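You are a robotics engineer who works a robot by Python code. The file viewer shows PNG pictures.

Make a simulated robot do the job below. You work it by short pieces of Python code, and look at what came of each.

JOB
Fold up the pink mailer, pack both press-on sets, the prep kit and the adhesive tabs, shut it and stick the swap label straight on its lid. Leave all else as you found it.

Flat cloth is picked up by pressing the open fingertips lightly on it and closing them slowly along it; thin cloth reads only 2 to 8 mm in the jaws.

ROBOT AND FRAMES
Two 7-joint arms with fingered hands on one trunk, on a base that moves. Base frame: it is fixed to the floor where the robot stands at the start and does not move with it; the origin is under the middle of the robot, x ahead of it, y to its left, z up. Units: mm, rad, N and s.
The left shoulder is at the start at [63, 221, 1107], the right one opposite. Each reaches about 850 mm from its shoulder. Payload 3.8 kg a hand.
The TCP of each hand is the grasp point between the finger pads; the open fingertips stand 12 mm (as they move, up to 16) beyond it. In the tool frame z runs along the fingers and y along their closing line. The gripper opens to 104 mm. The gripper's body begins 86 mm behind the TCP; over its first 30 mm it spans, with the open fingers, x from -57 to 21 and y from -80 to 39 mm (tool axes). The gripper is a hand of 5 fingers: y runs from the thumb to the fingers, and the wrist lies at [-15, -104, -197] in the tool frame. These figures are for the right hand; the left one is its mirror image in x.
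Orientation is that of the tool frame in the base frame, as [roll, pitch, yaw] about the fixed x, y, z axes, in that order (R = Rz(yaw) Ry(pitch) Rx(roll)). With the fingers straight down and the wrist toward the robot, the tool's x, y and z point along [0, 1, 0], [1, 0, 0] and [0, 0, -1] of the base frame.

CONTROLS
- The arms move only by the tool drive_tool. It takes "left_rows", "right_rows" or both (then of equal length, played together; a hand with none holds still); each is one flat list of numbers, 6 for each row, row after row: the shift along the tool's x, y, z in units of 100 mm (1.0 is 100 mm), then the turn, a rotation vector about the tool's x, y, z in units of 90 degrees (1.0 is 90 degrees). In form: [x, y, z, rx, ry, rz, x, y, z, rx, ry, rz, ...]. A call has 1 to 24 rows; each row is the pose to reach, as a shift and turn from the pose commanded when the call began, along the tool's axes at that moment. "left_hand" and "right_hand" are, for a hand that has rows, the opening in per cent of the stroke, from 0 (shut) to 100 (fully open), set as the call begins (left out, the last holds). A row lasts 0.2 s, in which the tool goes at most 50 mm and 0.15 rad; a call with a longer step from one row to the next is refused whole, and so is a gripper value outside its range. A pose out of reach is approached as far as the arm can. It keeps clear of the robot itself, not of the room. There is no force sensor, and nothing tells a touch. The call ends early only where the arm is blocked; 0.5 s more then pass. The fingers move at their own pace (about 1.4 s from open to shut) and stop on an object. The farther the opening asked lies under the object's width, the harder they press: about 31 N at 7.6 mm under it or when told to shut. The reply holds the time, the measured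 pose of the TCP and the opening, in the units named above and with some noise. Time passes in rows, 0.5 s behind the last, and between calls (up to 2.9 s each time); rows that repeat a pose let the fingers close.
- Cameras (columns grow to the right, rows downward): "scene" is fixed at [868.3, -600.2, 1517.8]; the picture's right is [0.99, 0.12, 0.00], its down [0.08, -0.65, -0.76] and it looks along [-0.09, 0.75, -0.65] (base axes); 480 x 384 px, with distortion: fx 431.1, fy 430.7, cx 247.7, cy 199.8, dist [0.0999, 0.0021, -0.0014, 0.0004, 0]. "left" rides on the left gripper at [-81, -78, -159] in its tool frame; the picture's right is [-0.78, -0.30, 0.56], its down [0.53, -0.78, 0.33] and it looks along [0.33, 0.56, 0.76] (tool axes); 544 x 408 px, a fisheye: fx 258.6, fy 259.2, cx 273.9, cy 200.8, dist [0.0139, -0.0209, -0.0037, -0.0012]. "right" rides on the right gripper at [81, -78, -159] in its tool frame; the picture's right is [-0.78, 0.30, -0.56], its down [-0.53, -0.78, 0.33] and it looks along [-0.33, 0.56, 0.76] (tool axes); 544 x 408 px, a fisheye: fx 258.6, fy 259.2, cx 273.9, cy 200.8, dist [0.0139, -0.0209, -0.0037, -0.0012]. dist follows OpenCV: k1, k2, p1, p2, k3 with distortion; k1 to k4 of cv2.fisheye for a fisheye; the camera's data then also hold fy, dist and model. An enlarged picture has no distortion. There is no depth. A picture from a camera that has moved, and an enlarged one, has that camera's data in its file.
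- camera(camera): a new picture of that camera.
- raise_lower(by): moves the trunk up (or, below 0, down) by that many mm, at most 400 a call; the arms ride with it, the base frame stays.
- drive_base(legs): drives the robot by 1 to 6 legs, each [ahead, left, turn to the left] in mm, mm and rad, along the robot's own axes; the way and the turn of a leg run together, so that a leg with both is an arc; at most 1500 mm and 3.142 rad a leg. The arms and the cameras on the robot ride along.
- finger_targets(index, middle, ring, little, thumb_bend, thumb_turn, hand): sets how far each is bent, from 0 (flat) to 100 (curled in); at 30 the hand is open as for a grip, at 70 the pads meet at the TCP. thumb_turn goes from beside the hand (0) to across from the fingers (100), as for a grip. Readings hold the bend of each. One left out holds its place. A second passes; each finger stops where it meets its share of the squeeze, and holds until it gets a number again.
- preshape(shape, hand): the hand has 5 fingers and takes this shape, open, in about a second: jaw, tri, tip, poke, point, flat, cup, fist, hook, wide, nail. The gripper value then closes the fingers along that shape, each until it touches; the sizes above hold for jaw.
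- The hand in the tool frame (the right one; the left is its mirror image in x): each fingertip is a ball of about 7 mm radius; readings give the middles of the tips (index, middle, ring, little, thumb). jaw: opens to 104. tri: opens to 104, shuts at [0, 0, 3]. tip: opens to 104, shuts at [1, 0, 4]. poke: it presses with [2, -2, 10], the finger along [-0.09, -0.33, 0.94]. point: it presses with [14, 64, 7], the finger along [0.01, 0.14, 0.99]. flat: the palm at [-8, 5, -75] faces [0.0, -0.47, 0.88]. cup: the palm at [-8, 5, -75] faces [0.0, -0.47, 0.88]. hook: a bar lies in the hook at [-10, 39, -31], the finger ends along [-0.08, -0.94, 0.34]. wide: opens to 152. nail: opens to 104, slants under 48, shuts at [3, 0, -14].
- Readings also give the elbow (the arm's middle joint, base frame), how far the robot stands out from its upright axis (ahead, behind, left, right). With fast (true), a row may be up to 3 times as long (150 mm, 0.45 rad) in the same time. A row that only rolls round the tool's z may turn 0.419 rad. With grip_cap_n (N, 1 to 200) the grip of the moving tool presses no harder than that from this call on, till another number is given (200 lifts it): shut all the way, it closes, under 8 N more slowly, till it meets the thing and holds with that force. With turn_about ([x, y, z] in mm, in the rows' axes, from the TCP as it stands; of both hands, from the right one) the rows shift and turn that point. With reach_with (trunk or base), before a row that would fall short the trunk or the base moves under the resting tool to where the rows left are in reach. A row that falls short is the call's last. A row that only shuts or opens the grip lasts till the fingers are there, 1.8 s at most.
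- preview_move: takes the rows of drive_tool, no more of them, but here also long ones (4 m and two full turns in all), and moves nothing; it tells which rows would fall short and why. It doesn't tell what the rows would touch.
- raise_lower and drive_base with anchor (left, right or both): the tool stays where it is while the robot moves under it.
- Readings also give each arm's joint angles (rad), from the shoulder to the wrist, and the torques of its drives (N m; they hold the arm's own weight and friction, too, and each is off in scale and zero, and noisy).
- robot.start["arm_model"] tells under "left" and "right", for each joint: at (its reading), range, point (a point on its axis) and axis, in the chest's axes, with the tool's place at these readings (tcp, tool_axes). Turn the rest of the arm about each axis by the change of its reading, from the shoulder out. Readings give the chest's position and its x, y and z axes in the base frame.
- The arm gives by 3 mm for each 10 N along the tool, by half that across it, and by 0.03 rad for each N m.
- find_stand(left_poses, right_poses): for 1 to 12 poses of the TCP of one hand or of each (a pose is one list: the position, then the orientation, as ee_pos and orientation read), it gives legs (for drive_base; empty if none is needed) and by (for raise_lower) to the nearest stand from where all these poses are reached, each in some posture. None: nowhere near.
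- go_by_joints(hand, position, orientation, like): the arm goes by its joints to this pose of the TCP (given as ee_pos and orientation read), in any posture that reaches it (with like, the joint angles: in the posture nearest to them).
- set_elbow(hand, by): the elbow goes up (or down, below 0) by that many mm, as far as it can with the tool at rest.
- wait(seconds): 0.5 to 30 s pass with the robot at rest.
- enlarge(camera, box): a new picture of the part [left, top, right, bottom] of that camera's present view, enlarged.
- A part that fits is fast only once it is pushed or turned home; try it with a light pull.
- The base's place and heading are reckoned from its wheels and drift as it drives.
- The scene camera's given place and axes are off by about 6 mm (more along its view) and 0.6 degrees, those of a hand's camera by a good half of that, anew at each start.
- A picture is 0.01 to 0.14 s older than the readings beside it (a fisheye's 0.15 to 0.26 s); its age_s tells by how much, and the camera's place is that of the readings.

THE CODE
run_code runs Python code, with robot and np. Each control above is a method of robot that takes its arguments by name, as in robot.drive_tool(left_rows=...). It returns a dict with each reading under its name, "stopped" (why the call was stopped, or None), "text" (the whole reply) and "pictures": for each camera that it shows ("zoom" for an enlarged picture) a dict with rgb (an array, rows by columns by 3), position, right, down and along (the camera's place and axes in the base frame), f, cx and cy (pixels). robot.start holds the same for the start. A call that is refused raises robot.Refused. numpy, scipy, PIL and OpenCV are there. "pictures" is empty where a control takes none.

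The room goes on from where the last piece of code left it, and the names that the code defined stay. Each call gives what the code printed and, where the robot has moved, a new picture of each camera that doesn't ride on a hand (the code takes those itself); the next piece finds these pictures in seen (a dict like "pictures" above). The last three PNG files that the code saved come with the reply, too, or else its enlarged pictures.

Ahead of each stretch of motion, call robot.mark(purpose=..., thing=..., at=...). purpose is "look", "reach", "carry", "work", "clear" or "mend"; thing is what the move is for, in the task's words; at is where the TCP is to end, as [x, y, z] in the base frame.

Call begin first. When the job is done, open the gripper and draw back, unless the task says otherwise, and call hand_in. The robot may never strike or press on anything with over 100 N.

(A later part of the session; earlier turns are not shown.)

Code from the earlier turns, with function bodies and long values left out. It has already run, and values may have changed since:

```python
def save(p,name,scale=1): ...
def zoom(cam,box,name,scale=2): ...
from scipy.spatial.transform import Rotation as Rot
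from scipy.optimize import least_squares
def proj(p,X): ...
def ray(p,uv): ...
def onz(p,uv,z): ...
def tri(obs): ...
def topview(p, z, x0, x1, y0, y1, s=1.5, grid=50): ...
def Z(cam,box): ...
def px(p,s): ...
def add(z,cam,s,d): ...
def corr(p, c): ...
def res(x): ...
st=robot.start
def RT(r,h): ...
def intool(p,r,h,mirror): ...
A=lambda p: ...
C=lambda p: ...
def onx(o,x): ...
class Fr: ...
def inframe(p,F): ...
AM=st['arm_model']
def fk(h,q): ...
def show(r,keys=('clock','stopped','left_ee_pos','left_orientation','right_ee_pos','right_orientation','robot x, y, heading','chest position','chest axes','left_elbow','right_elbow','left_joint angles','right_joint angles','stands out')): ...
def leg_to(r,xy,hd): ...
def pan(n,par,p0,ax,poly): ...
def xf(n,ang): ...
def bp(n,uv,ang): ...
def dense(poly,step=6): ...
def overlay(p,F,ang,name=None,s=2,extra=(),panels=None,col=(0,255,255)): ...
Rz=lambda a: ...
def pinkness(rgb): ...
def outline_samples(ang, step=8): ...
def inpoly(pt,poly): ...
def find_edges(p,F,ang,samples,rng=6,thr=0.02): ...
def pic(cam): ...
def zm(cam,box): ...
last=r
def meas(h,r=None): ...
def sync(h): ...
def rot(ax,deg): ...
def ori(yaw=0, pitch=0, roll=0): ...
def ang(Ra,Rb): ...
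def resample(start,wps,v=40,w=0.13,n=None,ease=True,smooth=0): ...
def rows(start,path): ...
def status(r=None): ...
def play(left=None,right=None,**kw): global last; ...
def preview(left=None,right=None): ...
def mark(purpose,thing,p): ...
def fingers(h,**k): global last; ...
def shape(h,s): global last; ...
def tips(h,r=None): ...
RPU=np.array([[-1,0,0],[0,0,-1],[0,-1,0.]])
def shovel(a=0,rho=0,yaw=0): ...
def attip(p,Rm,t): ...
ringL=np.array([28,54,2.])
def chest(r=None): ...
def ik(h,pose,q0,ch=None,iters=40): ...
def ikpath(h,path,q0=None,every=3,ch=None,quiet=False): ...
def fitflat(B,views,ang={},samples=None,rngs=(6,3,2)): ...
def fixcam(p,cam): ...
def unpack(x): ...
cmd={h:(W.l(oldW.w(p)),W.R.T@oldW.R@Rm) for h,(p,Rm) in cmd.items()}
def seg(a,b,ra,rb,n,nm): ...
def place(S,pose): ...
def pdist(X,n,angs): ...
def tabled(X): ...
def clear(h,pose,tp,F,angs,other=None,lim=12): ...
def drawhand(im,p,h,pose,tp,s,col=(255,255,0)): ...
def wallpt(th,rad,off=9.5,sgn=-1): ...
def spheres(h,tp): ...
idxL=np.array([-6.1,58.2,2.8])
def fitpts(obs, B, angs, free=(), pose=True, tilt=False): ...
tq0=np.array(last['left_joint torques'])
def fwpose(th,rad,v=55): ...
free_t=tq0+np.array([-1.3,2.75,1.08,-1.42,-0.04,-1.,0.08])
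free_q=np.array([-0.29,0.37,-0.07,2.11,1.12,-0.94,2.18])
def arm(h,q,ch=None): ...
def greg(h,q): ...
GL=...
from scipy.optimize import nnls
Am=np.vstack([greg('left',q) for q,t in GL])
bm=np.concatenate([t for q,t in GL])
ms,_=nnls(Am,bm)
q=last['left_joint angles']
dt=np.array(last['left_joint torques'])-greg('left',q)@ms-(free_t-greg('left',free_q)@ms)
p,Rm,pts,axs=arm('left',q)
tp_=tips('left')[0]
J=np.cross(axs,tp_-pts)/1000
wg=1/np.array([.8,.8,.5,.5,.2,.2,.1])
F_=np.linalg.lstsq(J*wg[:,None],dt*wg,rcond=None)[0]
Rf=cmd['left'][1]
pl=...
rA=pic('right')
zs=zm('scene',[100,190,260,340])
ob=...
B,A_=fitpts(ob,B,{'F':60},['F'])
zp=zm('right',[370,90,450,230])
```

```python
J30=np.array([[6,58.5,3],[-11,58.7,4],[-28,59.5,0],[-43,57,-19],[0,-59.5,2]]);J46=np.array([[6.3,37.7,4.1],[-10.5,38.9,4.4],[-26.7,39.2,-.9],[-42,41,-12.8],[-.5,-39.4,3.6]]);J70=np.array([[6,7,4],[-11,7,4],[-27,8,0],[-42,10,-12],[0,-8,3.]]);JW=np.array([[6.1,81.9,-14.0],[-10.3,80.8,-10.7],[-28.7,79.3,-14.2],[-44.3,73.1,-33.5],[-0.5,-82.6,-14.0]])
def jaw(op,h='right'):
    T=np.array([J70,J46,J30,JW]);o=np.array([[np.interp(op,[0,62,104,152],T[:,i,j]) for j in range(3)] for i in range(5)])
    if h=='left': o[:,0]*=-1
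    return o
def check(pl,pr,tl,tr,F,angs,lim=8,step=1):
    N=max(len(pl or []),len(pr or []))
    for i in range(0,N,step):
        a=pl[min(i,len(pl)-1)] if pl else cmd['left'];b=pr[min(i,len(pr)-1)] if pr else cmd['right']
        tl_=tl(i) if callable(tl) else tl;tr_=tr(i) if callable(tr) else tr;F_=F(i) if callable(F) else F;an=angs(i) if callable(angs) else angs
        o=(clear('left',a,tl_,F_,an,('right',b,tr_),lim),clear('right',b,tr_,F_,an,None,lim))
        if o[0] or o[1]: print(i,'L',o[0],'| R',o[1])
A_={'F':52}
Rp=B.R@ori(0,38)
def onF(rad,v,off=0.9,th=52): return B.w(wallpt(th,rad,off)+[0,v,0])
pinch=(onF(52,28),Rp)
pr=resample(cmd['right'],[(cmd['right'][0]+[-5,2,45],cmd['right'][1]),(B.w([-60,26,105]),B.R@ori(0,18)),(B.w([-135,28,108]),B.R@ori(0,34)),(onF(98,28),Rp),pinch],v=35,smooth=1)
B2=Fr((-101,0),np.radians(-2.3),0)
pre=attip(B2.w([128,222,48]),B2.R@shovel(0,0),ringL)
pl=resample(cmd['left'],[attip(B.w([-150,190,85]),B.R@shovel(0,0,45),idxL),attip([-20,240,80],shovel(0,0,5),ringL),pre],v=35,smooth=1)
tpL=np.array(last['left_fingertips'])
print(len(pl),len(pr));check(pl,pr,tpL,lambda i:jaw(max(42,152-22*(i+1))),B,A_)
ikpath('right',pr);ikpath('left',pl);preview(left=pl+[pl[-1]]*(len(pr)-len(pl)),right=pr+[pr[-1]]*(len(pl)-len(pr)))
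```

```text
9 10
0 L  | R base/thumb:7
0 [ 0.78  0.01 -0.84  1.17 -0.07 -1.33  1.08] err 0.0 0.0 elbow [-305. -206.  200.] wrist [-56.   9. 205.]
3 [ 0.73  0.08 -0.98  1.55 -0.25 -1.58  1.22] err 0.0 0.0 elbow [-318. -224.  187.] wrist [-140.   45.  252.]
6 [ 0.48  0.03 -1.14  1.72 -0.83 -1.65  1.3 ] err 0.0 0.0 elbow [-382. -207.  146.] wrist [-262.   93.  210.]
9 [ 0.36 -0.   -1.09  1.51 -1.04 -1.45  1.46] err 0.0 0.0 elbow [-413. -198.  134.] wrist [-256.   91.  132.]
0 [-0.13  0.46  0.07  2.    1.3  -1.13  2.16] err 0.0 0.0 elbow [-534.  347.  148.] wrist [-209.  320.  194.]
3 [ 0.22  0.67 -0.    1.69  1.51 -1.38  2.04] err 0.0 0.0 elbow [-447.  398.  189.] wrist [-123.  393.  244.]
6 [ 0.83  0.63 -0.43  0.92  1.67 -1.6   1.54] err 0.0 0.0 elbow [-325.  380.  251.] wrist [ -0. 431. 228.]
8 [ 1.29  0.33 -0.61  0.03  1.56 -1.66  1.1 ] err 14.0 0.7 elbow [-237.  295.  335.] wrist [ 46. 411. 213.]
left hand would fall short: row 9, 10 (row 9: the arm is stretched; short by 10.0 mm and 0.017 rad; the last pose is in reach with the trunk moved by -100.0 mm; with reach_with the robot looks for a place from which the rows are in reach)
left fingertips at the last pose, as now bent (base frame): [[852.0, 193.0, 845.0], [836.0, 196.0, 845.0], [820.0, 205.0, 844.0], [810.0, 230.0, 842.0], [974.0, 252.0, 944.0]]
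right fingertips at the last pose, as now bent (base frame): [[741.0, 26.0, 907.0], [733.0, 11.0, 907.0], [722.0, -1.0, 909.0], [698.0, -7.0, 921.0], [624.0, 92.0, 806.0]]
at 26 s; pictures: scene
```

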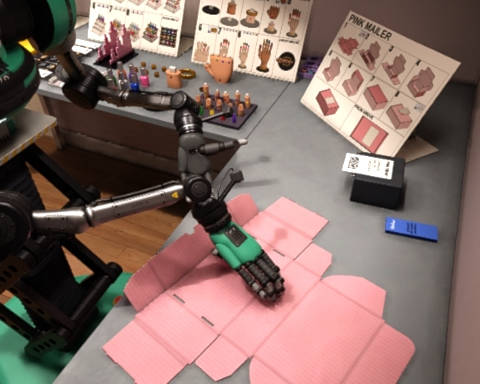

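```python
B2=Fr((-106,0),np.radians(-2.3),0)
def backpose(F,th,a,rho,yaw=0,rad=60,v=104,push=0):
    Rm=F.R@rot('y',-rho)@rot('z',yaw)@rot('x',a)@RPU
    p=wallpt(th,rad,9.5-push,1)+[0,v,0];p[2]=max(p[2],9)
    return attip(F.w(p),Rm,tpL[2])
BK=[(0,0,0,6),(15,-4,8,8),(30,-13,20,8),(45,-20,32,8),(60,-25,44,8),(75,-28,56,8),(90,-31,68,8),(105,-35,82,8),(120,-42,96,8),(135,-50,110,8),(150,-57,122,8),(162,-62,132,8)]
q=np.array([0.9,0.4,-0.5,0.8,1.6,-1.6,1.4])
FLT=np.array([[22,103,-24],[-8,106,-19],[-32,101,-23],[-54,88,-40],[42,20,-55.]])
holdB=attip(B2.w([0,70,7]),B2.R@ori(0,0),FLT[1])
for th,a,rho,yaw in BK:
    ps=backpose(B2,th,a,rho,yaw);q,e,ea,pts=ik('left',ps,q)
    print(th,q.round(2),round(e),pts[5].round(0),clear('left',ps,tpL,B2,{'B':th,'F':52},('right',holdB,FLT),6),'| R',clear('right',holdB,FLT,B2,{'B':th,'F':52},None,6))
print(ik('right',holdB,last['right_joint angles'])[:3])
```

```text
0 [ 0.89  0.36 -0.55  0.76  1.57 -1.38  1.56] 0 [ 33. 296. 173.] dL/middle:-2 eBL/middle:-2 table/middle:-2 B/middle:-1 eBL/little:-1 lid/middle:0 B/ring:1 eBL/ring:1 table/little:1 lid/index:2 B/little:3 dL/index:3 table/ring:3 table/index:4 | R F/thumb:-7 base/middle:0 table/middle:1 base/index:4 base/ring:4 eFL/thumb:4 table/ring:5
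15 [ 0.75  0.41 -0.48  0.92  1.63 -1.28  1.47] 0 [  5. 308. 155.] dL/index:-9 eBL/little:-9 eBL/ring:-9 eBL/middle:-7 table/little:-3 table/middle:-3 B/ring:-2 lid/middle:0 B/middle:1 dL/middle:1 lid/index:1 table/ring:1 B/little:3 | R F/thumb:-7 base/middle:0 table/middle:1 base/index:4 base/ring:4 eFL/thumb:4 table/ring:5
30 [ 0.64  0.39 -0.33  0.94  1.76 -1.29  1.16] 0 [-18. 330. 124.] eBL/little:-11 eBL/ring:-11 dL/index:-2 eBL/middle:-2 B/ring:0 eBL/palm:2 table/little:2 B/middle:3 lid/middle:3 dL/middle:4 lid/index:5 B/little:6 | R F/thumb:-7 base/middle:0 table/middle:1 base/index:4 base/ring:4 eFL/thumb:4 table/ring:5
45 [ 0.59  0.35 -0.22  0.9   1.84 -1.37  0.86] 0 [-32. 342.  98.] eBL/ring:-11 eBL/little:-10 eBL/palm:-3 B/ring:0 eBL/middle:3 lid/middle:3 B/middle:4 dL/index:4 dL/middle:4 | R F/thumb:-7 base/middle:0 table/middle:1 base/index:4 base/ring:4 eFL/thumb:4 table/ring:5
60 [ 0.58  0.32 -0.14  0.84  1.89 -1.47  0.59] 0 [-40. 349.  79.] eBL/little:-12 eBL/palm:-5 eBL/ring:-5 B/ring:0 lid/middle:4 B/middle:5 dL/middle:5 | R F/thumb:-7 base/middle:0 table/middle:1 base/index:4 base/ring:4 eFL/thumb:4 table/ring:5
75 [ 0.56  0.31 -0.11  0.83  1.94 -1.54  0.35] 0 [-48. 353.  67.] eBL/little:-10 eBL/palm:-5 eBL/ring:-2 B/ring:0 B/middle:5 dL/middle:5 lid/middle:5 | R F/thumb:-7 base/middle:0 table/middle:1 base/index:4 base/ring:4 eFL/thumb:4 table/ring:5
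90 [ 0.57  0.31 -0.12  0.78  1.99 -1.63  0.1 ] 0 [-52. 355.  54.] eBL/little:-9 eBL/palm:-4 B/ring:0 eBL/ring:1 B/middle:6 lid/middle:6 | R F/thumb:-7 base/middle:0 table/middle:1 base/index:4 base/ring:4 eFL/thumb:4 table/ring:5
105 [ 0.64  0.31 -0.19  0.63  2.04 -1.75 -0.22] 0 [-47. 357.  41.] eBL/little:-5 B/ring:0 eBL/palm:0 eBL/ring:5 lid/middle:6 | R F/thumb:-7 base/middle:0 table/middle:1 base/index:4 base/ring:4 eFL/thumb:4 table/ring:5
120 [ 0.83  0.27 -0.25  0.3   1.93 -1.94 -0.62] 6 [-30. 358.  40.] B/ring:0 table/wrist:1 eBL/little:4 eBL/ring:6 lid/middle:6 | R F/thumb:-7 base/middle:0 table/middle:1 base/index:4 base/ring:4 eFL/thumb:4 table/ring:5
135 [ 0.86  0.29 -0.34  0.33  1.87 -1.99 -0.87] 13 [-16. 355.  59.] B/ring:0 eBL/ring:6 lid/middle:6 OTHER index/ring:41 | R F/thumb:-7 base/middle:0 table/middle:1 base/index:4 base/ring:4 eFL/thumb:4 table/ring:5
150 [ 0.9   0.29 -0.45  0.33  1.8  -2.   -1.11] 12 [ -2. 347.  76.] B/ring:0 eBL/ring:6 OTHER index/ring:25 | R T/wrist:-32 F/thumb:-7 base/middle:0 table/middle:1 base/index:4 base/ring:4 eFL/thumb:4 T/palm:5 lid/palm:5 table/ring:5
162 [ 0.93  0.29 -0.56  0.33  1.78 -1.99 -1.3 ] 10 [  6. 338.  87.] B/ring:0 eBL/ring:6 OTHER index/middle:13 | R lid/thumb:-14 lid/index:-11 lid/ring:-11 dL/thumb:-10 lid/middle:-10 lid/little:-9 F/thumb:-7 T/thumb:-7 base/middle:0 table/middle:1 lid/palm:2 dL/index:3 base/index:4 base/ring:4 eFL/thumb:4 table/ring:5 B/index:6
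(array([ 0.24432176,  0.08330957, -1.1149119 ,  1.85326227, -0.40209453,
       -1.58217821,  1.11513079]), np.float64(1.3923737144427707e-13), np.float64(3.265795424000159e-14))
at 26 s; pictures: none, as the robot has not moved
```

```python
from scipy.optimize import minimize
SL=spheres('left',tpL)
def jm(h,q):
    rg=np.array(AM[h]['range']);return np.minimum(q-rg[:,0],rg[:,1]-q)
def optback(th,x0,q0):
    an={'B':th,'F':52}
    def f(x,full=False):
        ps=backpose(B2,th,x[0],x[1],x[2],rad=x[3]);X=place(SL,ps);Xl=B2.l(X);Rm,t=xf('B',an);Q=(Xl-t)@Rm
        side=-Q[:,2]-1.8-SL[:,3]   # outside of the wall's plane
        pen=0
        for n,wg in (('eBL',.5),('dL',.5),('lid',1),('B',2)):
            d=pdist(Xl,n,an)+0;over=np.hypot(d+.9,0)**2-(Q[:,2]+.9)**2<1e-3
            dd=np.where(over,side,d-SL[:,3]);pen+=wg*np.clip(-dd.min(),0,None)**2
        tb=min((tabled(X)-SL[:,3]-np.where(SL[:,4]>4,14,2)).min(),50);pen+=3*min(tb,0)**2
        q,e,ea,pts=ik('left',ps,q0,iters=12);m=jm('left',q)
        pen+=e*5+300*max(0,.62-q[3])**2*10+3000*max(0,.18-m[5])**2
        c=pen+.02*((x[:3]-x0[:3])**2).sum()+.1*(x[3]-60)**2
        return (c,q,ps) if full else c
    so=minimize(f,x0,method='Nelder-Mead',options=dict(maxfev=130,initial_simplex=x0+np.vstack([np.zeros(4),np.eye(4)*6]),xatol=.5,fatol=.2));return so.x,f(so.x,True)
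q=np.array([0.9,0.4,-0.5,0.8,1.6,-1.4,1.5]);x=np.array([3,0,5,60.]);pt=0;BK=[]
for th in (15,30,45,60,75,90,105,120,135,150,162):
    x=x+[-3,(th-pt)*.75,-2,0];pt=th
    x,(c,q,ps)=optback(th,x,q);BK.append((th,*x));print(th,x.round(0),round(c),q.round(2),clear('left',ps,tpL,B2,{'B':th,'F':52},None,4))
```

```text
15 [-16.  15.   8.  67.] 530 [ 0.81  0.31 -0.36  0.59  1.78 -1.38  1.05] eBL/ring:-11 eBL/little:-10 table/little:-9 table/middle:-9 dL/index:-8 table/ring:-7 eBL/palm:-3 lid/index:-2 B/ring:-1 lid/middle:-1 dL/middle:0 lid/ring:2 eBL/middle:4
30 [-20.  29.   5.  70.] 78 [ 0.79  0.31 -0.3   0.6   1.84 -1.44  0.78] eBL/little:-10 eBL/ring:-5 dL/index:-4 eBL/palm:-4 lid/index:-1 B/ring:0 lid/middle:0 dL/middle:1 lid/ring:1 table/little:1 dL/ring:3
45 [-24.  43.  -2.  59.] 16 [ 0.79  0.32 -0.3   0.61  1.84 -1.53  0.52] eBL/little:-5 eBL/ring:-2 dL/index:-1 eBL/palm:-1 lid/index:-1 B/middle:0 B/ring:0 lid/middle:0 dL/middle:2
60 [-29.  56.  -4.  60.] 0 [ 0.78  0.33 -0.29  0.62  1.86 -1.6   0.3 ] B/ring:0 eBL/little:0 lid/index:0 lid/middle:0 B/middle:1 dL/index:1 dL/middle:3 eBL/palm:3
75 [-31.  68.  -6.  60.] 0 [ 0.71  0.36 -0.27  0.75  1.88 -1.62  0.16] B/ring:0 lid/middle:1 B/middle:2 lid/index:2 eBL/little:3
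90 [-34.  79.  -8.  60.] 0 [ 0.65  0.39 -0.27  0.87  1.88 -1.62  0.01] B/ring:0 lid/middle:2 B/middle:3
105 [-37.  90. -10.  60.] 0 [ 0.58  0.42 -0.27  0.99  1.88 -1.62 -0.14] B/ring:0 B/middle:3 lid/middle:3
120 [-40. 101. -12.  60.] 0 [ 0.51  0.46 -0.27  1.11  1.87 -1.59 -0.29] B/ring:0 lid/middle:4
135 [-43. 113. -14.  60.] 0 [ 0.43  0.5  -0.27  1.22  1.85 -1.55 -0.45] B/ring:0
150 [-46. 124. -16.  60.] 0 [ 0.35  0.53 -0.26  1.32  1.82 -1.49 -0.61] B/ring:0
162 [-49. 133. -18.  60.] 0 [ 0.29  0.55 -0.25  1.4   1.78 -1.42 -0.73] B/ring:0
at 26 s; pictures: none, as the robot has not moved
```

```python
pre=attip(B2.w([126,215,50]),B2.R@shovel(0,0,13),tpL[2])
pl=resample(cmd['left'],[attip(B.w([-150,190,88]),B.R@shovel(0,0,45),idxL),attip([-20,235,85],shovel(0,0,18),ringL),pre],n=len(pr),smooth=1)
check(pl,pr,tpL,lambda i:jaw(max(42,152-22*(i+1))),B,A_);print(ikpath('left',pl,quiet=True))
mark('reach','pink mailer, front wall',pinch[0])
play(left=pl,right=pr,right_hand=27);status();print(last['right_fingertips'])
rA=pic('right');overlay(rA,B,A_,'r.png')
```

```text
0 L  | R base/thumb:7
(array([ 0.8146259 ,  0.57083385, -0.40661367,  0.91380514,  1.60875312,
       -1.46713353,  1.62879345]), np.float64(4.064329292122696e-13))
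left pos [ 57.4 216.7 109. ] err [ 1.   1.5 -0.5] roterr [-0.2  0.   0.1] open 152.6 q [ 0.79  0.48 -0.22  0.91  1.43 -1.55  1.62]
right pos [-56.7  41.   43.4] err [1.4 2.1 3. ] roterr [ 0.   0.3 -0.2] open 41.0 q [ 0.56  0.07 -1.29  1.52 -0.83 -1.61  1.56]
t 28.6 stopped None
[[6.0, 26.8, 3.6], [-10.7, 26.8, 4.3], [-26.5, 27.9, -0.2], [-42.1, 29.8, -12.5], [0.1, -29.1, 2.8]]
at 29 s; pictures: scene, r.png
```

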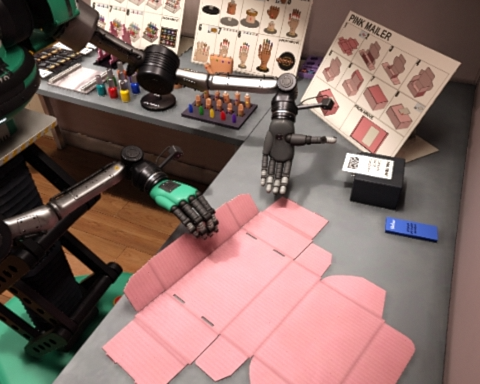

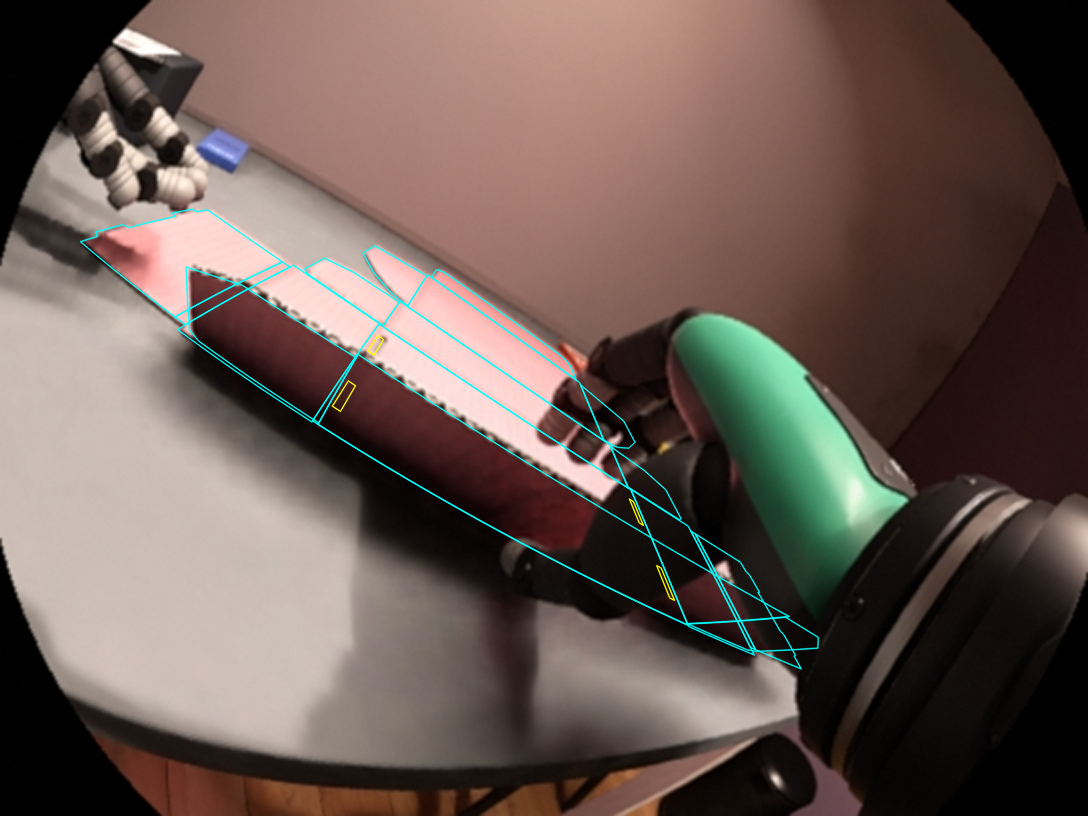

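```python
cmd['right']=(cmd['right'][0]+[1,1.3,1.8],cmd['right'][1]);cmd['left']=(cmd['left'][0]+[.3,1,-.3],cmd['left'][1])
def genF(o,Rm):
    F=Fr((0,0),0,0);F.o=np.array(o,float);F.R=Rm;F.a=np.arctan2(Rm[1,0],Rm[0,0]);return F
def carry(F0,F1,ps): return (F1.w(F0.l(ps[0])),F1.R@F0.R.T@ps[1])
mark('work','pink mailer',carry(B,B2,cmd['right'])[0])
g=(pinch[0]+[0,0,0],pinch[1])
play(right=[g,g],right_hand=0);status();print(last['right_fingertips'])
g0=cmd['right'];Fs_=[Fr(B.o[:2]+(B2.o[:2]-B.o[:2])*t,B.a+(B2.a-B.a)*min(1,t*1.05),2*np.sin(np.pi*t)) for t in (.05,.15,.28,.42,.56,.7,.83,.94,1)]
pr=[carry(B,F,g0) for F in Fs_]
check(None,pr,tpL,jaw(2),lambda i:Fs_[i],A_,lim=10)
if last['right_opening']<6:
    play(right=pr);status()
    s=pic('scene');overlay(s,B2,A_,'s.png',2.5);overlay(pic('left'),B2,A_,'l.png')
```

```text
left pos [ 57.7 216.8 108.7] err [ 1.   0.7 -0.5] roterr [-0.2  0.  -0. ] open 152.6 q [ 0.79  0.48 -0.22  0.91  1.43 -1.55  1.62]
right pos [-57.8  39.6  38.6] err [ 0.3  0.7 -1.8] roterr [ 0.   0.3 -0.2] open 27.0 q [ 0.56  0.07 -1.29  1.51 -0.83 -1.6   1.56]
t 29.5 stopped None
[[6.0, 18.6, 3.7], [-10.6, 18.7, 4.2], [-26.9, 18.0, 0.2], [-42.0, 19.3, -12.0], [-0.5, -21.3, 3.1]]
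0 L  | R F/index:0 F/middle:0 F/thumb:0 F/ring:1 F/little:3
1 L  | R F/index:0 F/middle:0 F/thumb:0 F/ring:1 F/little:3
2 L  | R F/index:0 F/middle:0 F/thumb:0 F/ring:1 F/little:3
3 L  | R F/index:0 F/middle:0 F/thumb:0 F/ring:1 F/little:3
4 L  | R F/index:0 F/middle:0 F/thumb:0 F/ring:1 F/little:3
5 L  | R F/index:0 F/middle:0 F/thumb:0 F/ring:1 F/little:3
6 L  | R F/index:0 F/middle:0 F/thumb:0 F/ring:1 F/little:3
7 L  | R F/index:0 F/middle:0 F/thumb:0 F/ring:1 F/little:3
8 L  | R F/index:0 F/middle:0 F/thumb:0 F/ring:1 F/little:3
at 30 s; pictures: scene
```

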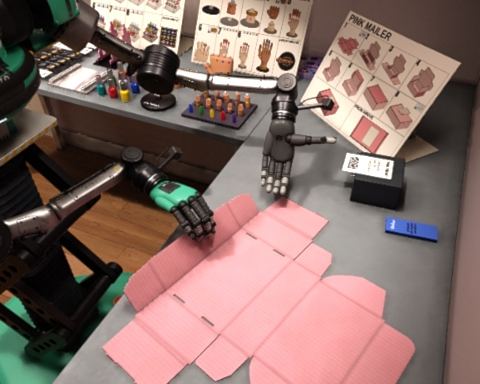

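```python
def grip(h,val,**k):
    global last
    last=robot.drive_tool(**{h+'_rows':[0.]*6,h+'_hand':val},**k);print(h,'opening',last[h+'_opening'],last[h+'_fingertips'],last['clock'])
grip('right',0);status()
sync('right')
g0=cmd['right'];pr=[carry(B,F,g0) for F in Fs_]
if last['right_opening']<6:
    play(right=pr);status()
    s=pic('scene');overlay(s,B2,A_,'s.png',2.5);overlay(pic('left'),B2,A_,'l.png')
```

```text
right opening 1.5 [[5.2, 4.0, 3.0], [-11.7, 5.1, 3.1], [-27.2, 4.4, 0.3], [-43.2, 5.1, -11.4], [0.1, -7.1, 2.1]] 30.9
left pos [ 57.7 216.9 108.7] err [ 0.9  0.8 -0.5] roterr [-0.2  0.  -0. ] open 152.6 q [ 0.79  0.48 -0.22  0.91  1.43 -1.55  1.62]
right pos [-57.8  39.9  38.7] err [ 0.4  1.  -1.7] roterr [-0.1  0.3  0.1] open 1.5 q [ 0.56  0.07 -1.29  1.51 -0.83 -1.6   1.56]
t 30.9 stopped None
left pos [ 57.5 217.  108.8] err [ 0.8  0.9 -0.4] roterr [-0.2  0.  -0. ] open 152.6 q [ 0.79  0.48 -0.22  0.91  1.43 -1.55  1.62]
right pos [-214.1   33.1   38.3] err [-2.2 -0.3 -0.4] roterr [-0.2 -0.2 -0.4] open 0.0 q [ 0.4   0.36 -1.58  1.99 -1.   -1.65  1.53]
t 33.5 stopped None
at 34 s; pictures: scene, s.png, l.png
```

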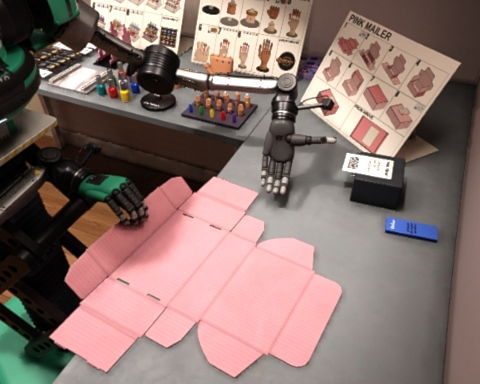

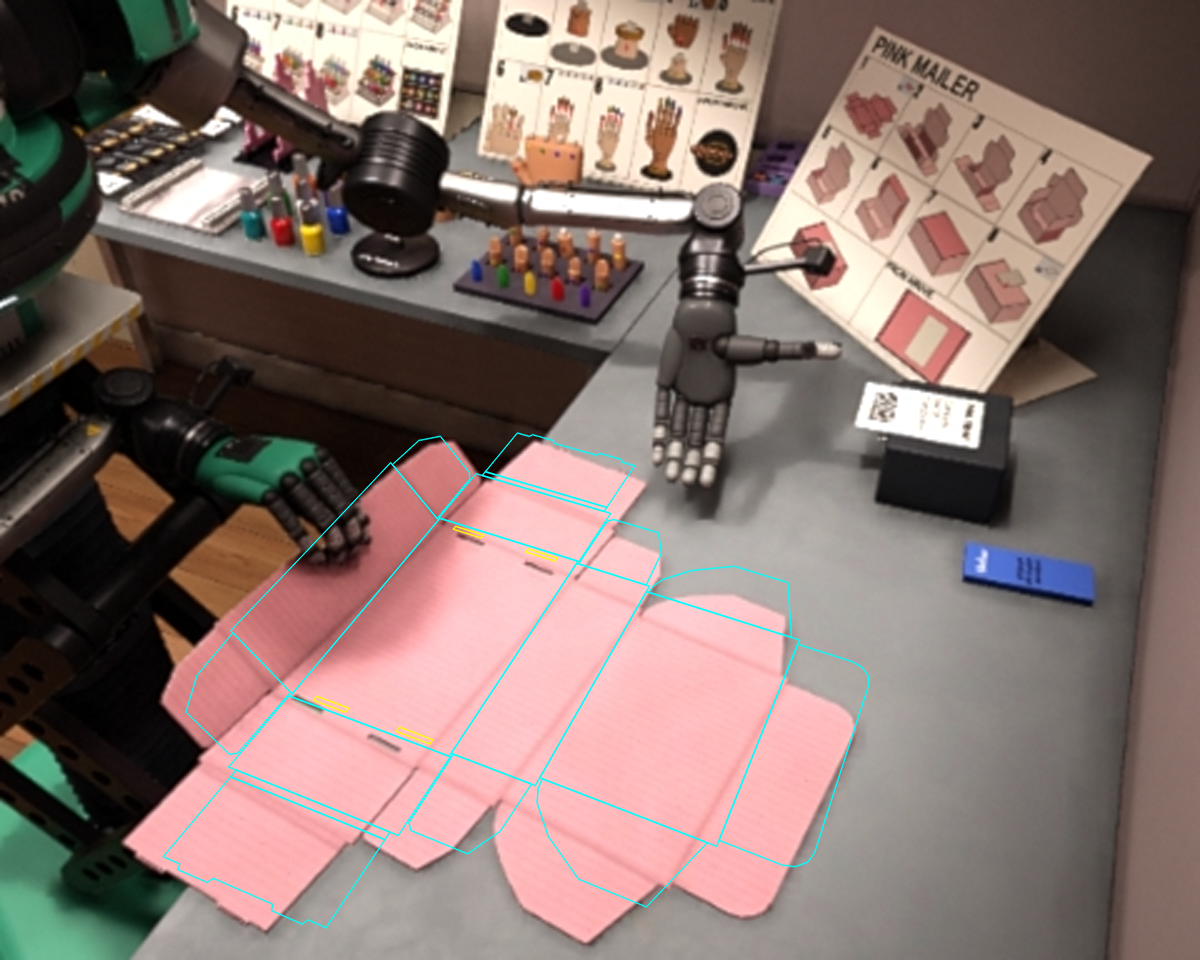

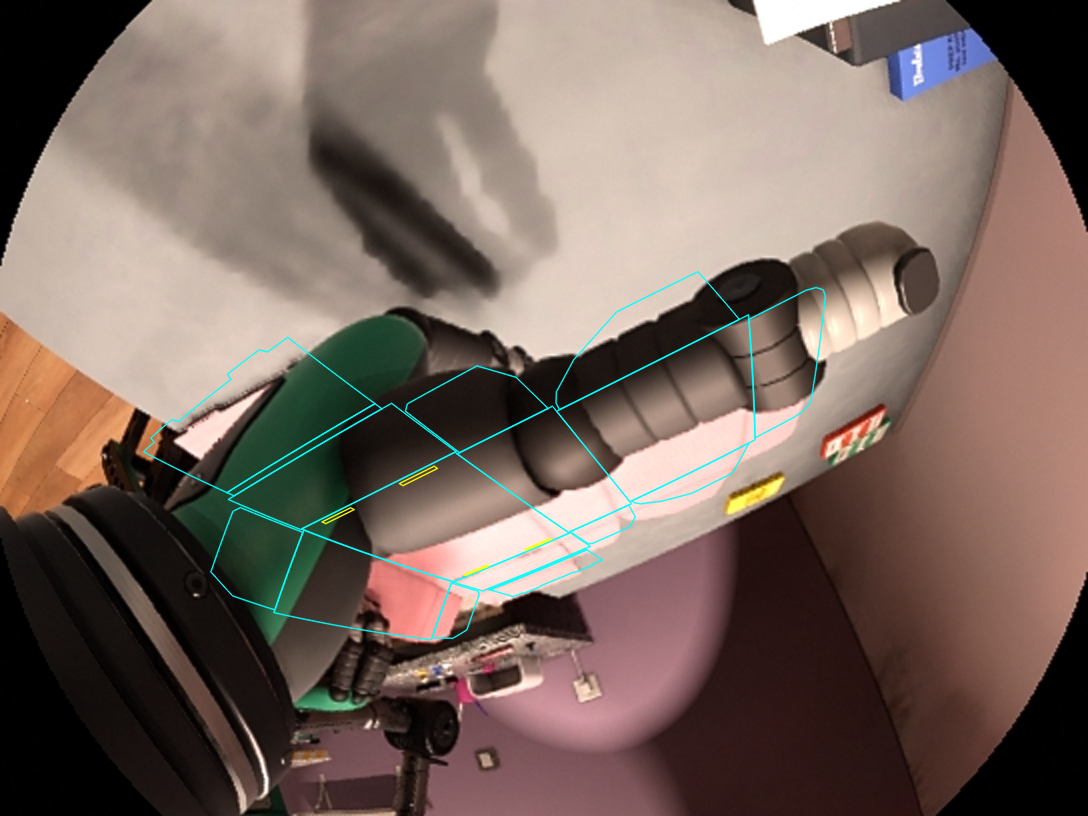

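```python
ob=[(s,'base',(39.2,-112.3),px((384,742),2.5)),(s,'base',(-39.2,-112.3),px((308,704),2.5)),(s,'base',(39.2,112.3),px((538,567),2.5)),(s,'base',(-39.2,112.3),px((470,539),2.5)),(s,'dR',(262.9,-171.1),px((586,942),2.5)),(s,'iR',(-68.4,-270),px((124,845),2.5)),(s,'iR',(68.4,-270),px((266,930),2.5)),(s,'iL',(68.4,270),px((645,482),2.5)),(s,'eFR',(-129.2,-185.5),px((161,699),2.5))]
B,A_=fitpts(ob,B2,{'F':52},['F'])
print(B.l(tips('right')).round(1))
```

```text
pose [-112.6  -11.2] -8.3 {'F': 55.5} res mm [0.2 1.1 0.3 0.9 2.5 2.9 0.9 1.2 0.8]
[[-102.    34.    39.4]
 [-101.7   17.8   38.8]
 [-102.9    2.6   41.3]
 [-108.1  -13.4   51. ]
 [-110.7   29.7   33.3]]
at 34 s; pictures: none, as the robot has not moved
```

```python
def lifted(F,pit,roll):
    Rm=rot('x',roll)@rot('y',pit);piv=np.array([358,-90,0.]);return genF(F.w(piv-Rm@piv),F.R@Rm)
g0=cmd['right'];fc=B.w([-74.5,0,0]);fc2=B2.w([-74.5,0,0])
Fs_=[]
for t in (.12,.3,.5,.7,.88,1):
    a_=B.a+np.radians(8.5)*t;F=Fr((fc+(fc2-fc)*t+Rz(a_)@[74.5,0,0])[:2],a_,0);Fs_.append(lifted(F,7.5*t,5*t))
pr=[carry(B,F,g0) for F in Fs_]
check(None,pr,tpL,jaw(2),lambda i:Fs_[i],A_,lim=15,step=5);print(pr[-1][0])
mark('work','pink mailer',pr[-1][0])
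play(right=pr);status()
s=pic('scene');FL=lifted(B2,7.5,5);overlay(s,FL,A_,'s.png',2.5);overlay(pic('left'),FL,A_,'l.png');zs=zm('scene',[170,150,330,278]);overlay(zs,FL,A_,'a.png',2.5)
```

```text
0 L  | R F/index:-3 F/middle:-1 F/ring:1 F/thumb:1 F/little:4
5 L  | R F/index:-3 F/middle:-1 F/ring:1 F/thumb:1 F/little:4
[-201.73114911   23.54990404  108.83639562]
left pos [ 57.5 216.7 108.8] err [ 0.8  0.6 -0.4] roterr [-0.2  0.  -0. ] open 152.6 q [ 0.79  0.48 -0.22  0.91  1.43 -1.55  1.62]
right pos [-203.4   24.1  109. ] err [-1.7  0.5  0.2] roterr [ 0.  -0.8 -0.4] open 0.0 q [ 0.47  0.52 -1.45  2.33 -0.71 -1.54  1.39]
t 35.2 stopped None
at 35 s; pictures: scene, s.png, l.png, a.png
```

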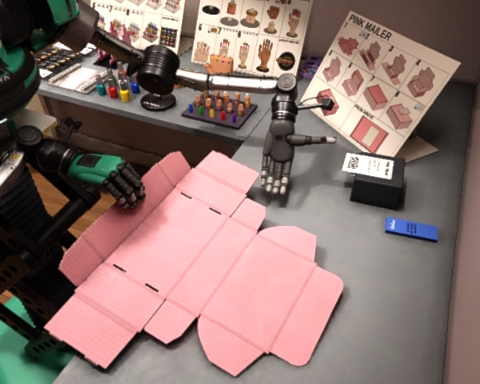

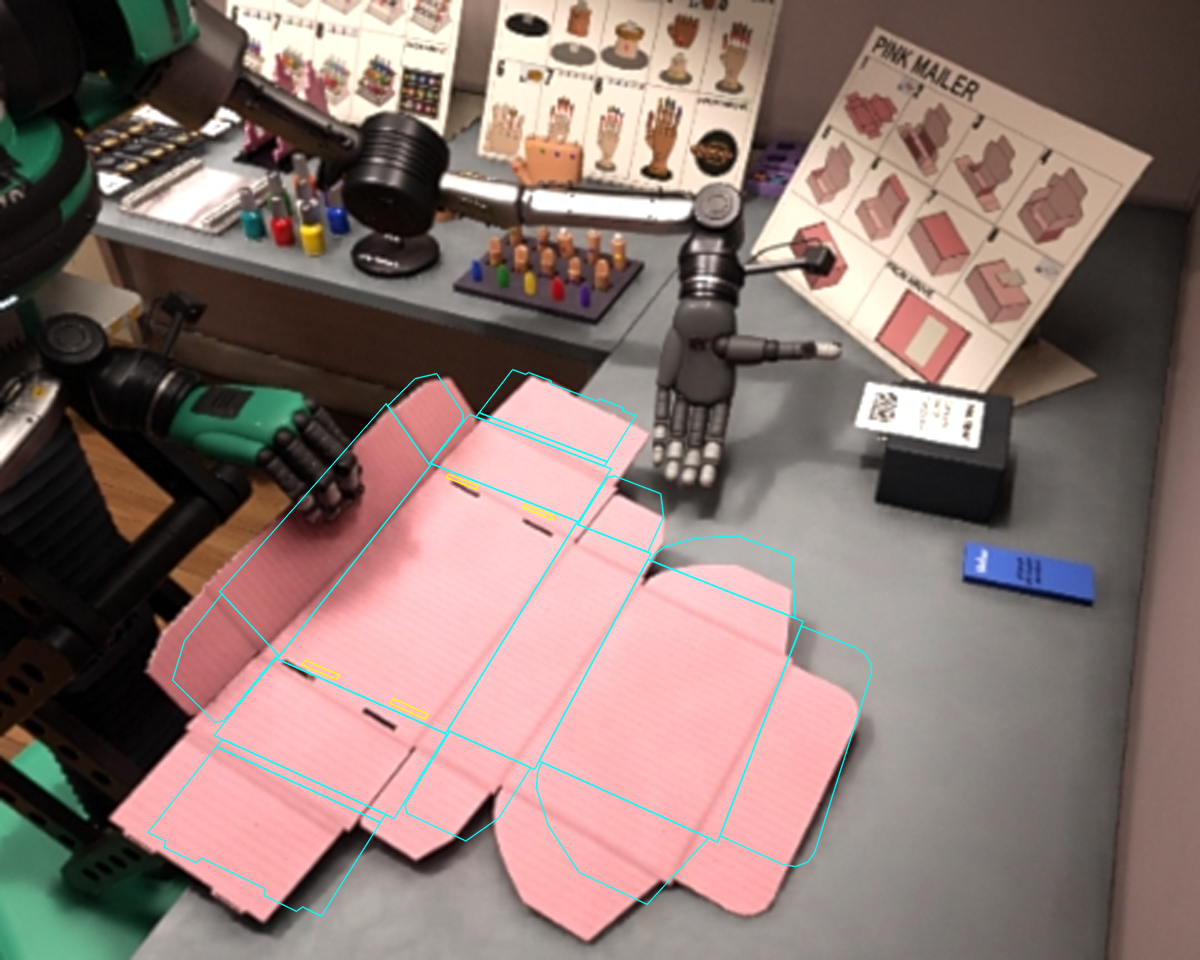

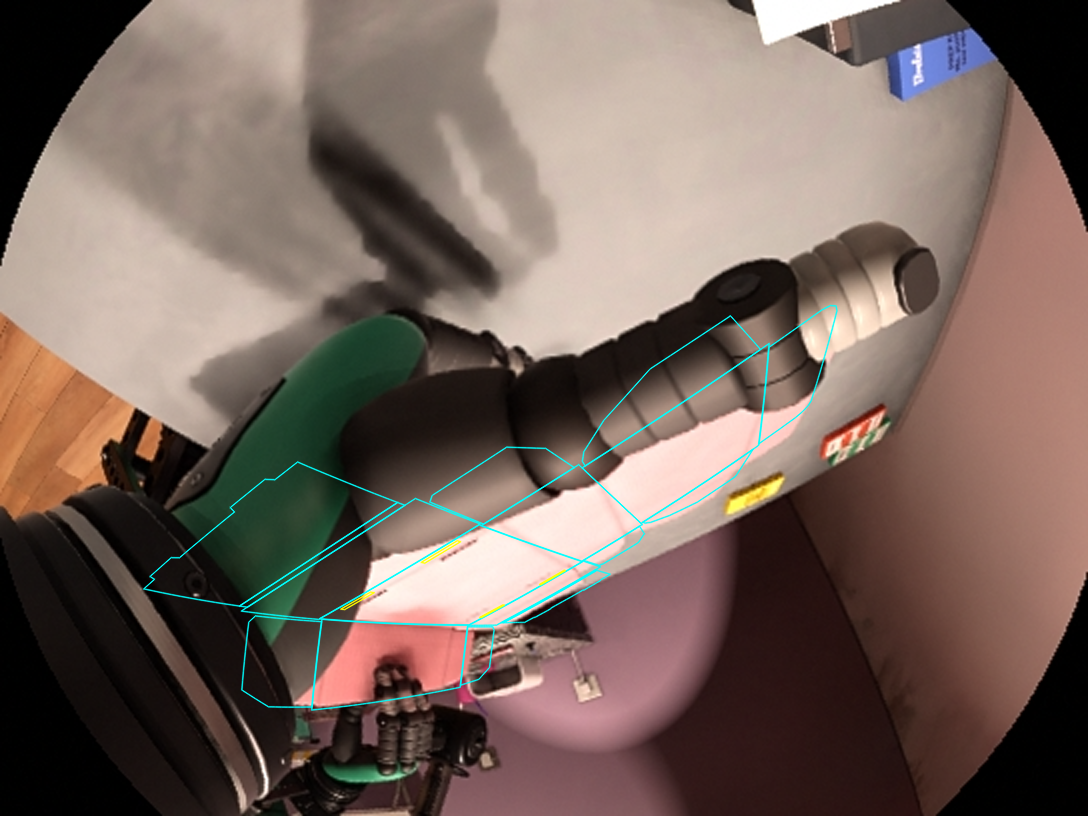

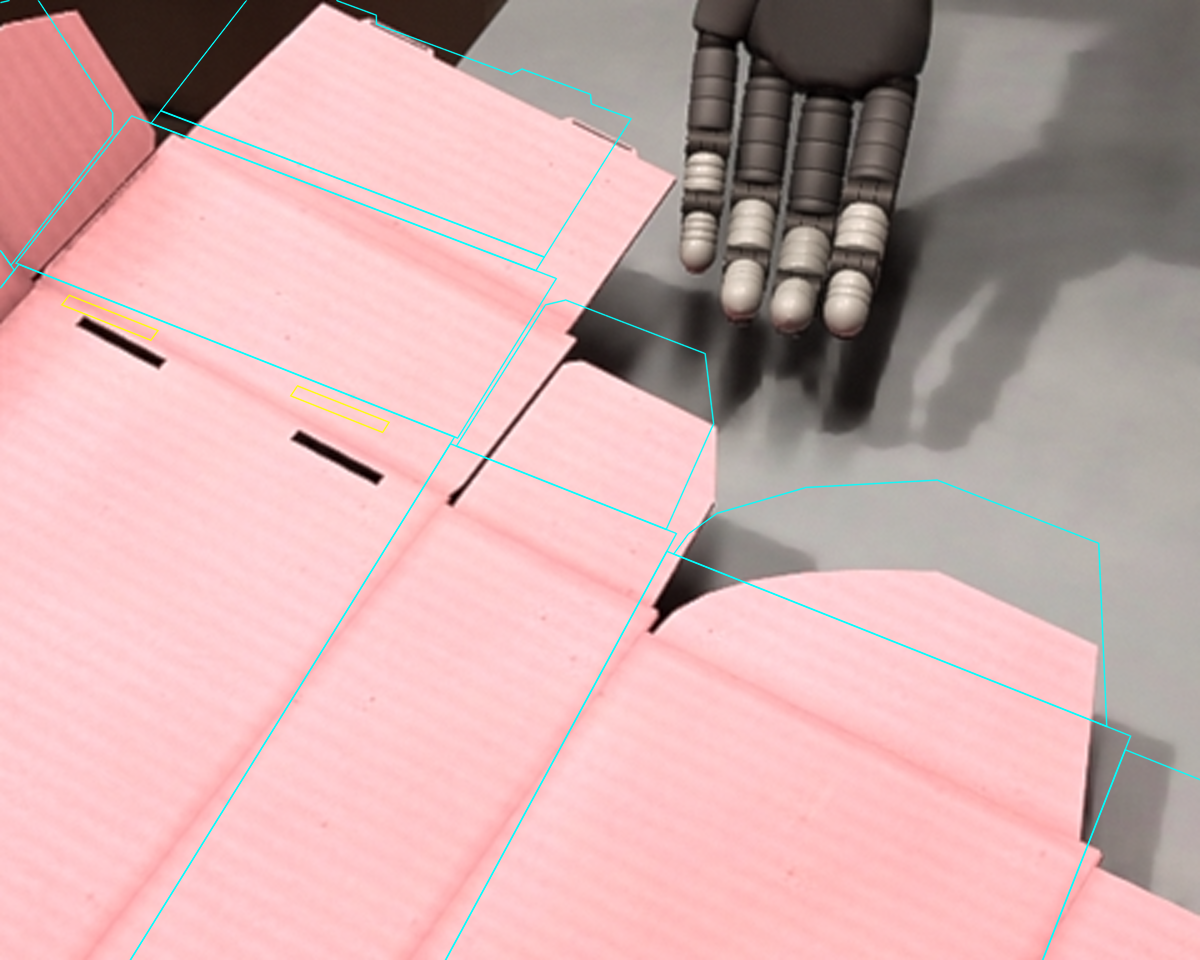

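```python
def fit6(obs,F0,angs,free=(),extra=None):
    x=np.r_[F0.o,Rot.from_matrix(F0.R).as_rotvec(),[angs.get(k,0) for k in free]]
    def un(x):
        a=dict(angs);a.update({k:float(v) for k,v in zip(free,x[6:])});return genF(x[:3],Rot.from_rotvec(x[3:6]).as_matrix()),a
    def rf(x):
        F,a=un(x);o=[]
        for p,n,uv,q in obs:
            X=F.w(bp(n,uv,a));o+=list((proj(p,X)[0]-q)*np.linalg.norm(X-p['position'])/p['f'])
        return np.r_[o,extra(F,a) if extra else []]
    so=least_squares(rf,x,x_scale=np.r_[1,1,1,.005,.005,.005,np.ones(len(free))]);F,a=un(so.x)
    print('pose',F.o.round(1),Rot.from_matrix(F.R).as_euler('xyz',degrees=True).round(1),{k:round(v,1) for k,v in a.items()},'res',np.linalg.norm(so.fun[:2*len(obs)].reshape(-1,2),axis=1).round(1));return F,a
lA=pic('left')
ob=[(s,'base',(39.2,-112.3),px((379,718),2.5)),(s,'base',(-39.2,-112.3),px((299,670),2.5)),(zs,'base',(39.2,112.3),px((337,457),2.5)),(zs,'base',(-39.2,112.3),px((121,342),2.5)),(s,'dR',(262.9,-171.1),px((589,939),2.5)),(s,'iR',(-68.4,-270),px((111,819),2.5)),(s,'iR',(68.4,-270),px((263,920),2.5)),(zs,'iL',(68.4,270),px((676,180),2.5)),(zs,'eBL',(129.2,185.4),px((717,428),2.5)),(zs,'lid',(150.5,108),px((651,633),2.5)),(zs,'lid',(292.3,108),px((1101,851),2.5)),(zs,'dL',(262.9,171.1),px((1098,646),2.5)),(lA,'base',(39.2,112.3),px((459,550),2)),(lA,'base',(-39.2,112.3),px((368,599),2)),(s,'eFR',(-129.2,-185.5),px((146,672),2.5))]
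FL,AL=fit6(ob,FL,{'F':55},['F','B','lid'],lambda F,a:[F.w(bp('T',(355,-90),a))[2]-0.5])
for n,uv in (('eBL',(82,185)),('eBL',(129,185)),('B',(135,104)),('dL',(176,150)),('lid',(170,100)),('iL',(68,270)),('base',(-74.5,0))): print(n,FL.w(bp(n,uv,AL)).round(1))
```

```text
pose [-109.3  -13.8   50.4] [ 5.6  8.3 -7.9] {'F': 54.8, 'B': -1.6, 'lid': 4.9} res [0.4 0.5 1.2 0.4 1.7 2.5 1.1 1.9 0.3 1.  1.1 0.1 1.4 2.3 1.3]
eBL [ -1.  157.1  56.1]
eBL [ 44.8 150.9  48.1]
B [38.5 70.4 39.3]
dL [ 85.7 109.9  39. ]
lid [72.3 61.6 34.7]
iL [ -1.9 242.6  66.5]
base [-182.3   -3.7   61.2]
at 35 s; pictures: none, as the robot has not moved
```

```python
B3=Fr((-106,-48.5),np.radians(-2.3),0)
pr=resample(cmd['right'],[(cmd['right'][0]+[1,-42,0],cmd['right'][1])],n=4)
def shov(F,p,a=0,yaw=10): return attip(F.w(p),F.R@shovel(a,0,yaw),tpL[2])
pl=resample(cmd['left'],[shov(B3,[130,215,18],-2,10),shov(B3,[134,170,13],-3,8),shov(B3,[134,104,12],-3,8)],v=25,smooth=1)
FL2=genF(FL.o+[0,-35,0],rot('z',5.6)@FL.R)
check(pl,pr,tpL,jaw(2),lambda i:FL if i<2 else FL2,AL,lim=6);print(ikpath('left',pl,quiet=True))
mark('reach','pink mailer, back wall',pl[-1][0])
play(left=pl,right=pr);status()
s=pic('scene');overlay(s,FL2,AL,'s.png',2.5);lA=pic('left');overlay(lA,FL2,AL,'l.png')
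```

```text
0 L iL/little:0 | R F/thumb:-3 F/index:1 F/middle:5
1 L iL/little:-5 iL/palm:6 | R F/thumb:-5 F/index:3
2 L  | R F/thumb:-3 F/index:2 F/middle:4
3 L table/middle:3 | R F/thumb:-5 F/index:3 F/middle:5
4 L table/middle:1 table/little:4 | R F/thumb:-5 F/index:3 F/middle:5
5 L table/middle:0 table/little:3 table/ring:5 | R F/thumb:-5 F/index:3 F/middle:5
6 L eBL/little:-1 table/middle:-1 eBL/ring:1 table/little:3 eBL/palm:4 table/ring:5 | R F/thumb:-5 F/index:3 F/middle:5
7 L eBL/palm:-11 eBL/little:-9 eBL/ring:-5 table/middle:-1 dL/index:2 table/little:3 eBL/middle:5 table/ring:5 | R F/thumb:-5 F/index:3 F/middle:5
(array([ 0.82528797,  0.30153632, -0.50726189,  0.85863566,  1.52951368,
       -1.31025392,  1.64097444]), np.float64(4.661506939912876e-13))
left pos [60.  55.7 71.2] err [-0.  -0.4 -0.2] roterr [-0.2 -0.   0.1] open 152.6 q [ 0.78  0.22 -0.31  0.87  1.34 -1.39  1.63]
right pos [-200.3  -18.9  110.2] err [ 0.4 -0.5  1.4] roterr [-0.1 -0.3 -0.2] open 0.0 q [ 0.47  0.7  -1.42  2.43 -0.67 -1.48  1.44]
t 37.6 stopped None
at 38 s; pictures: scene, s.png, l.png
```

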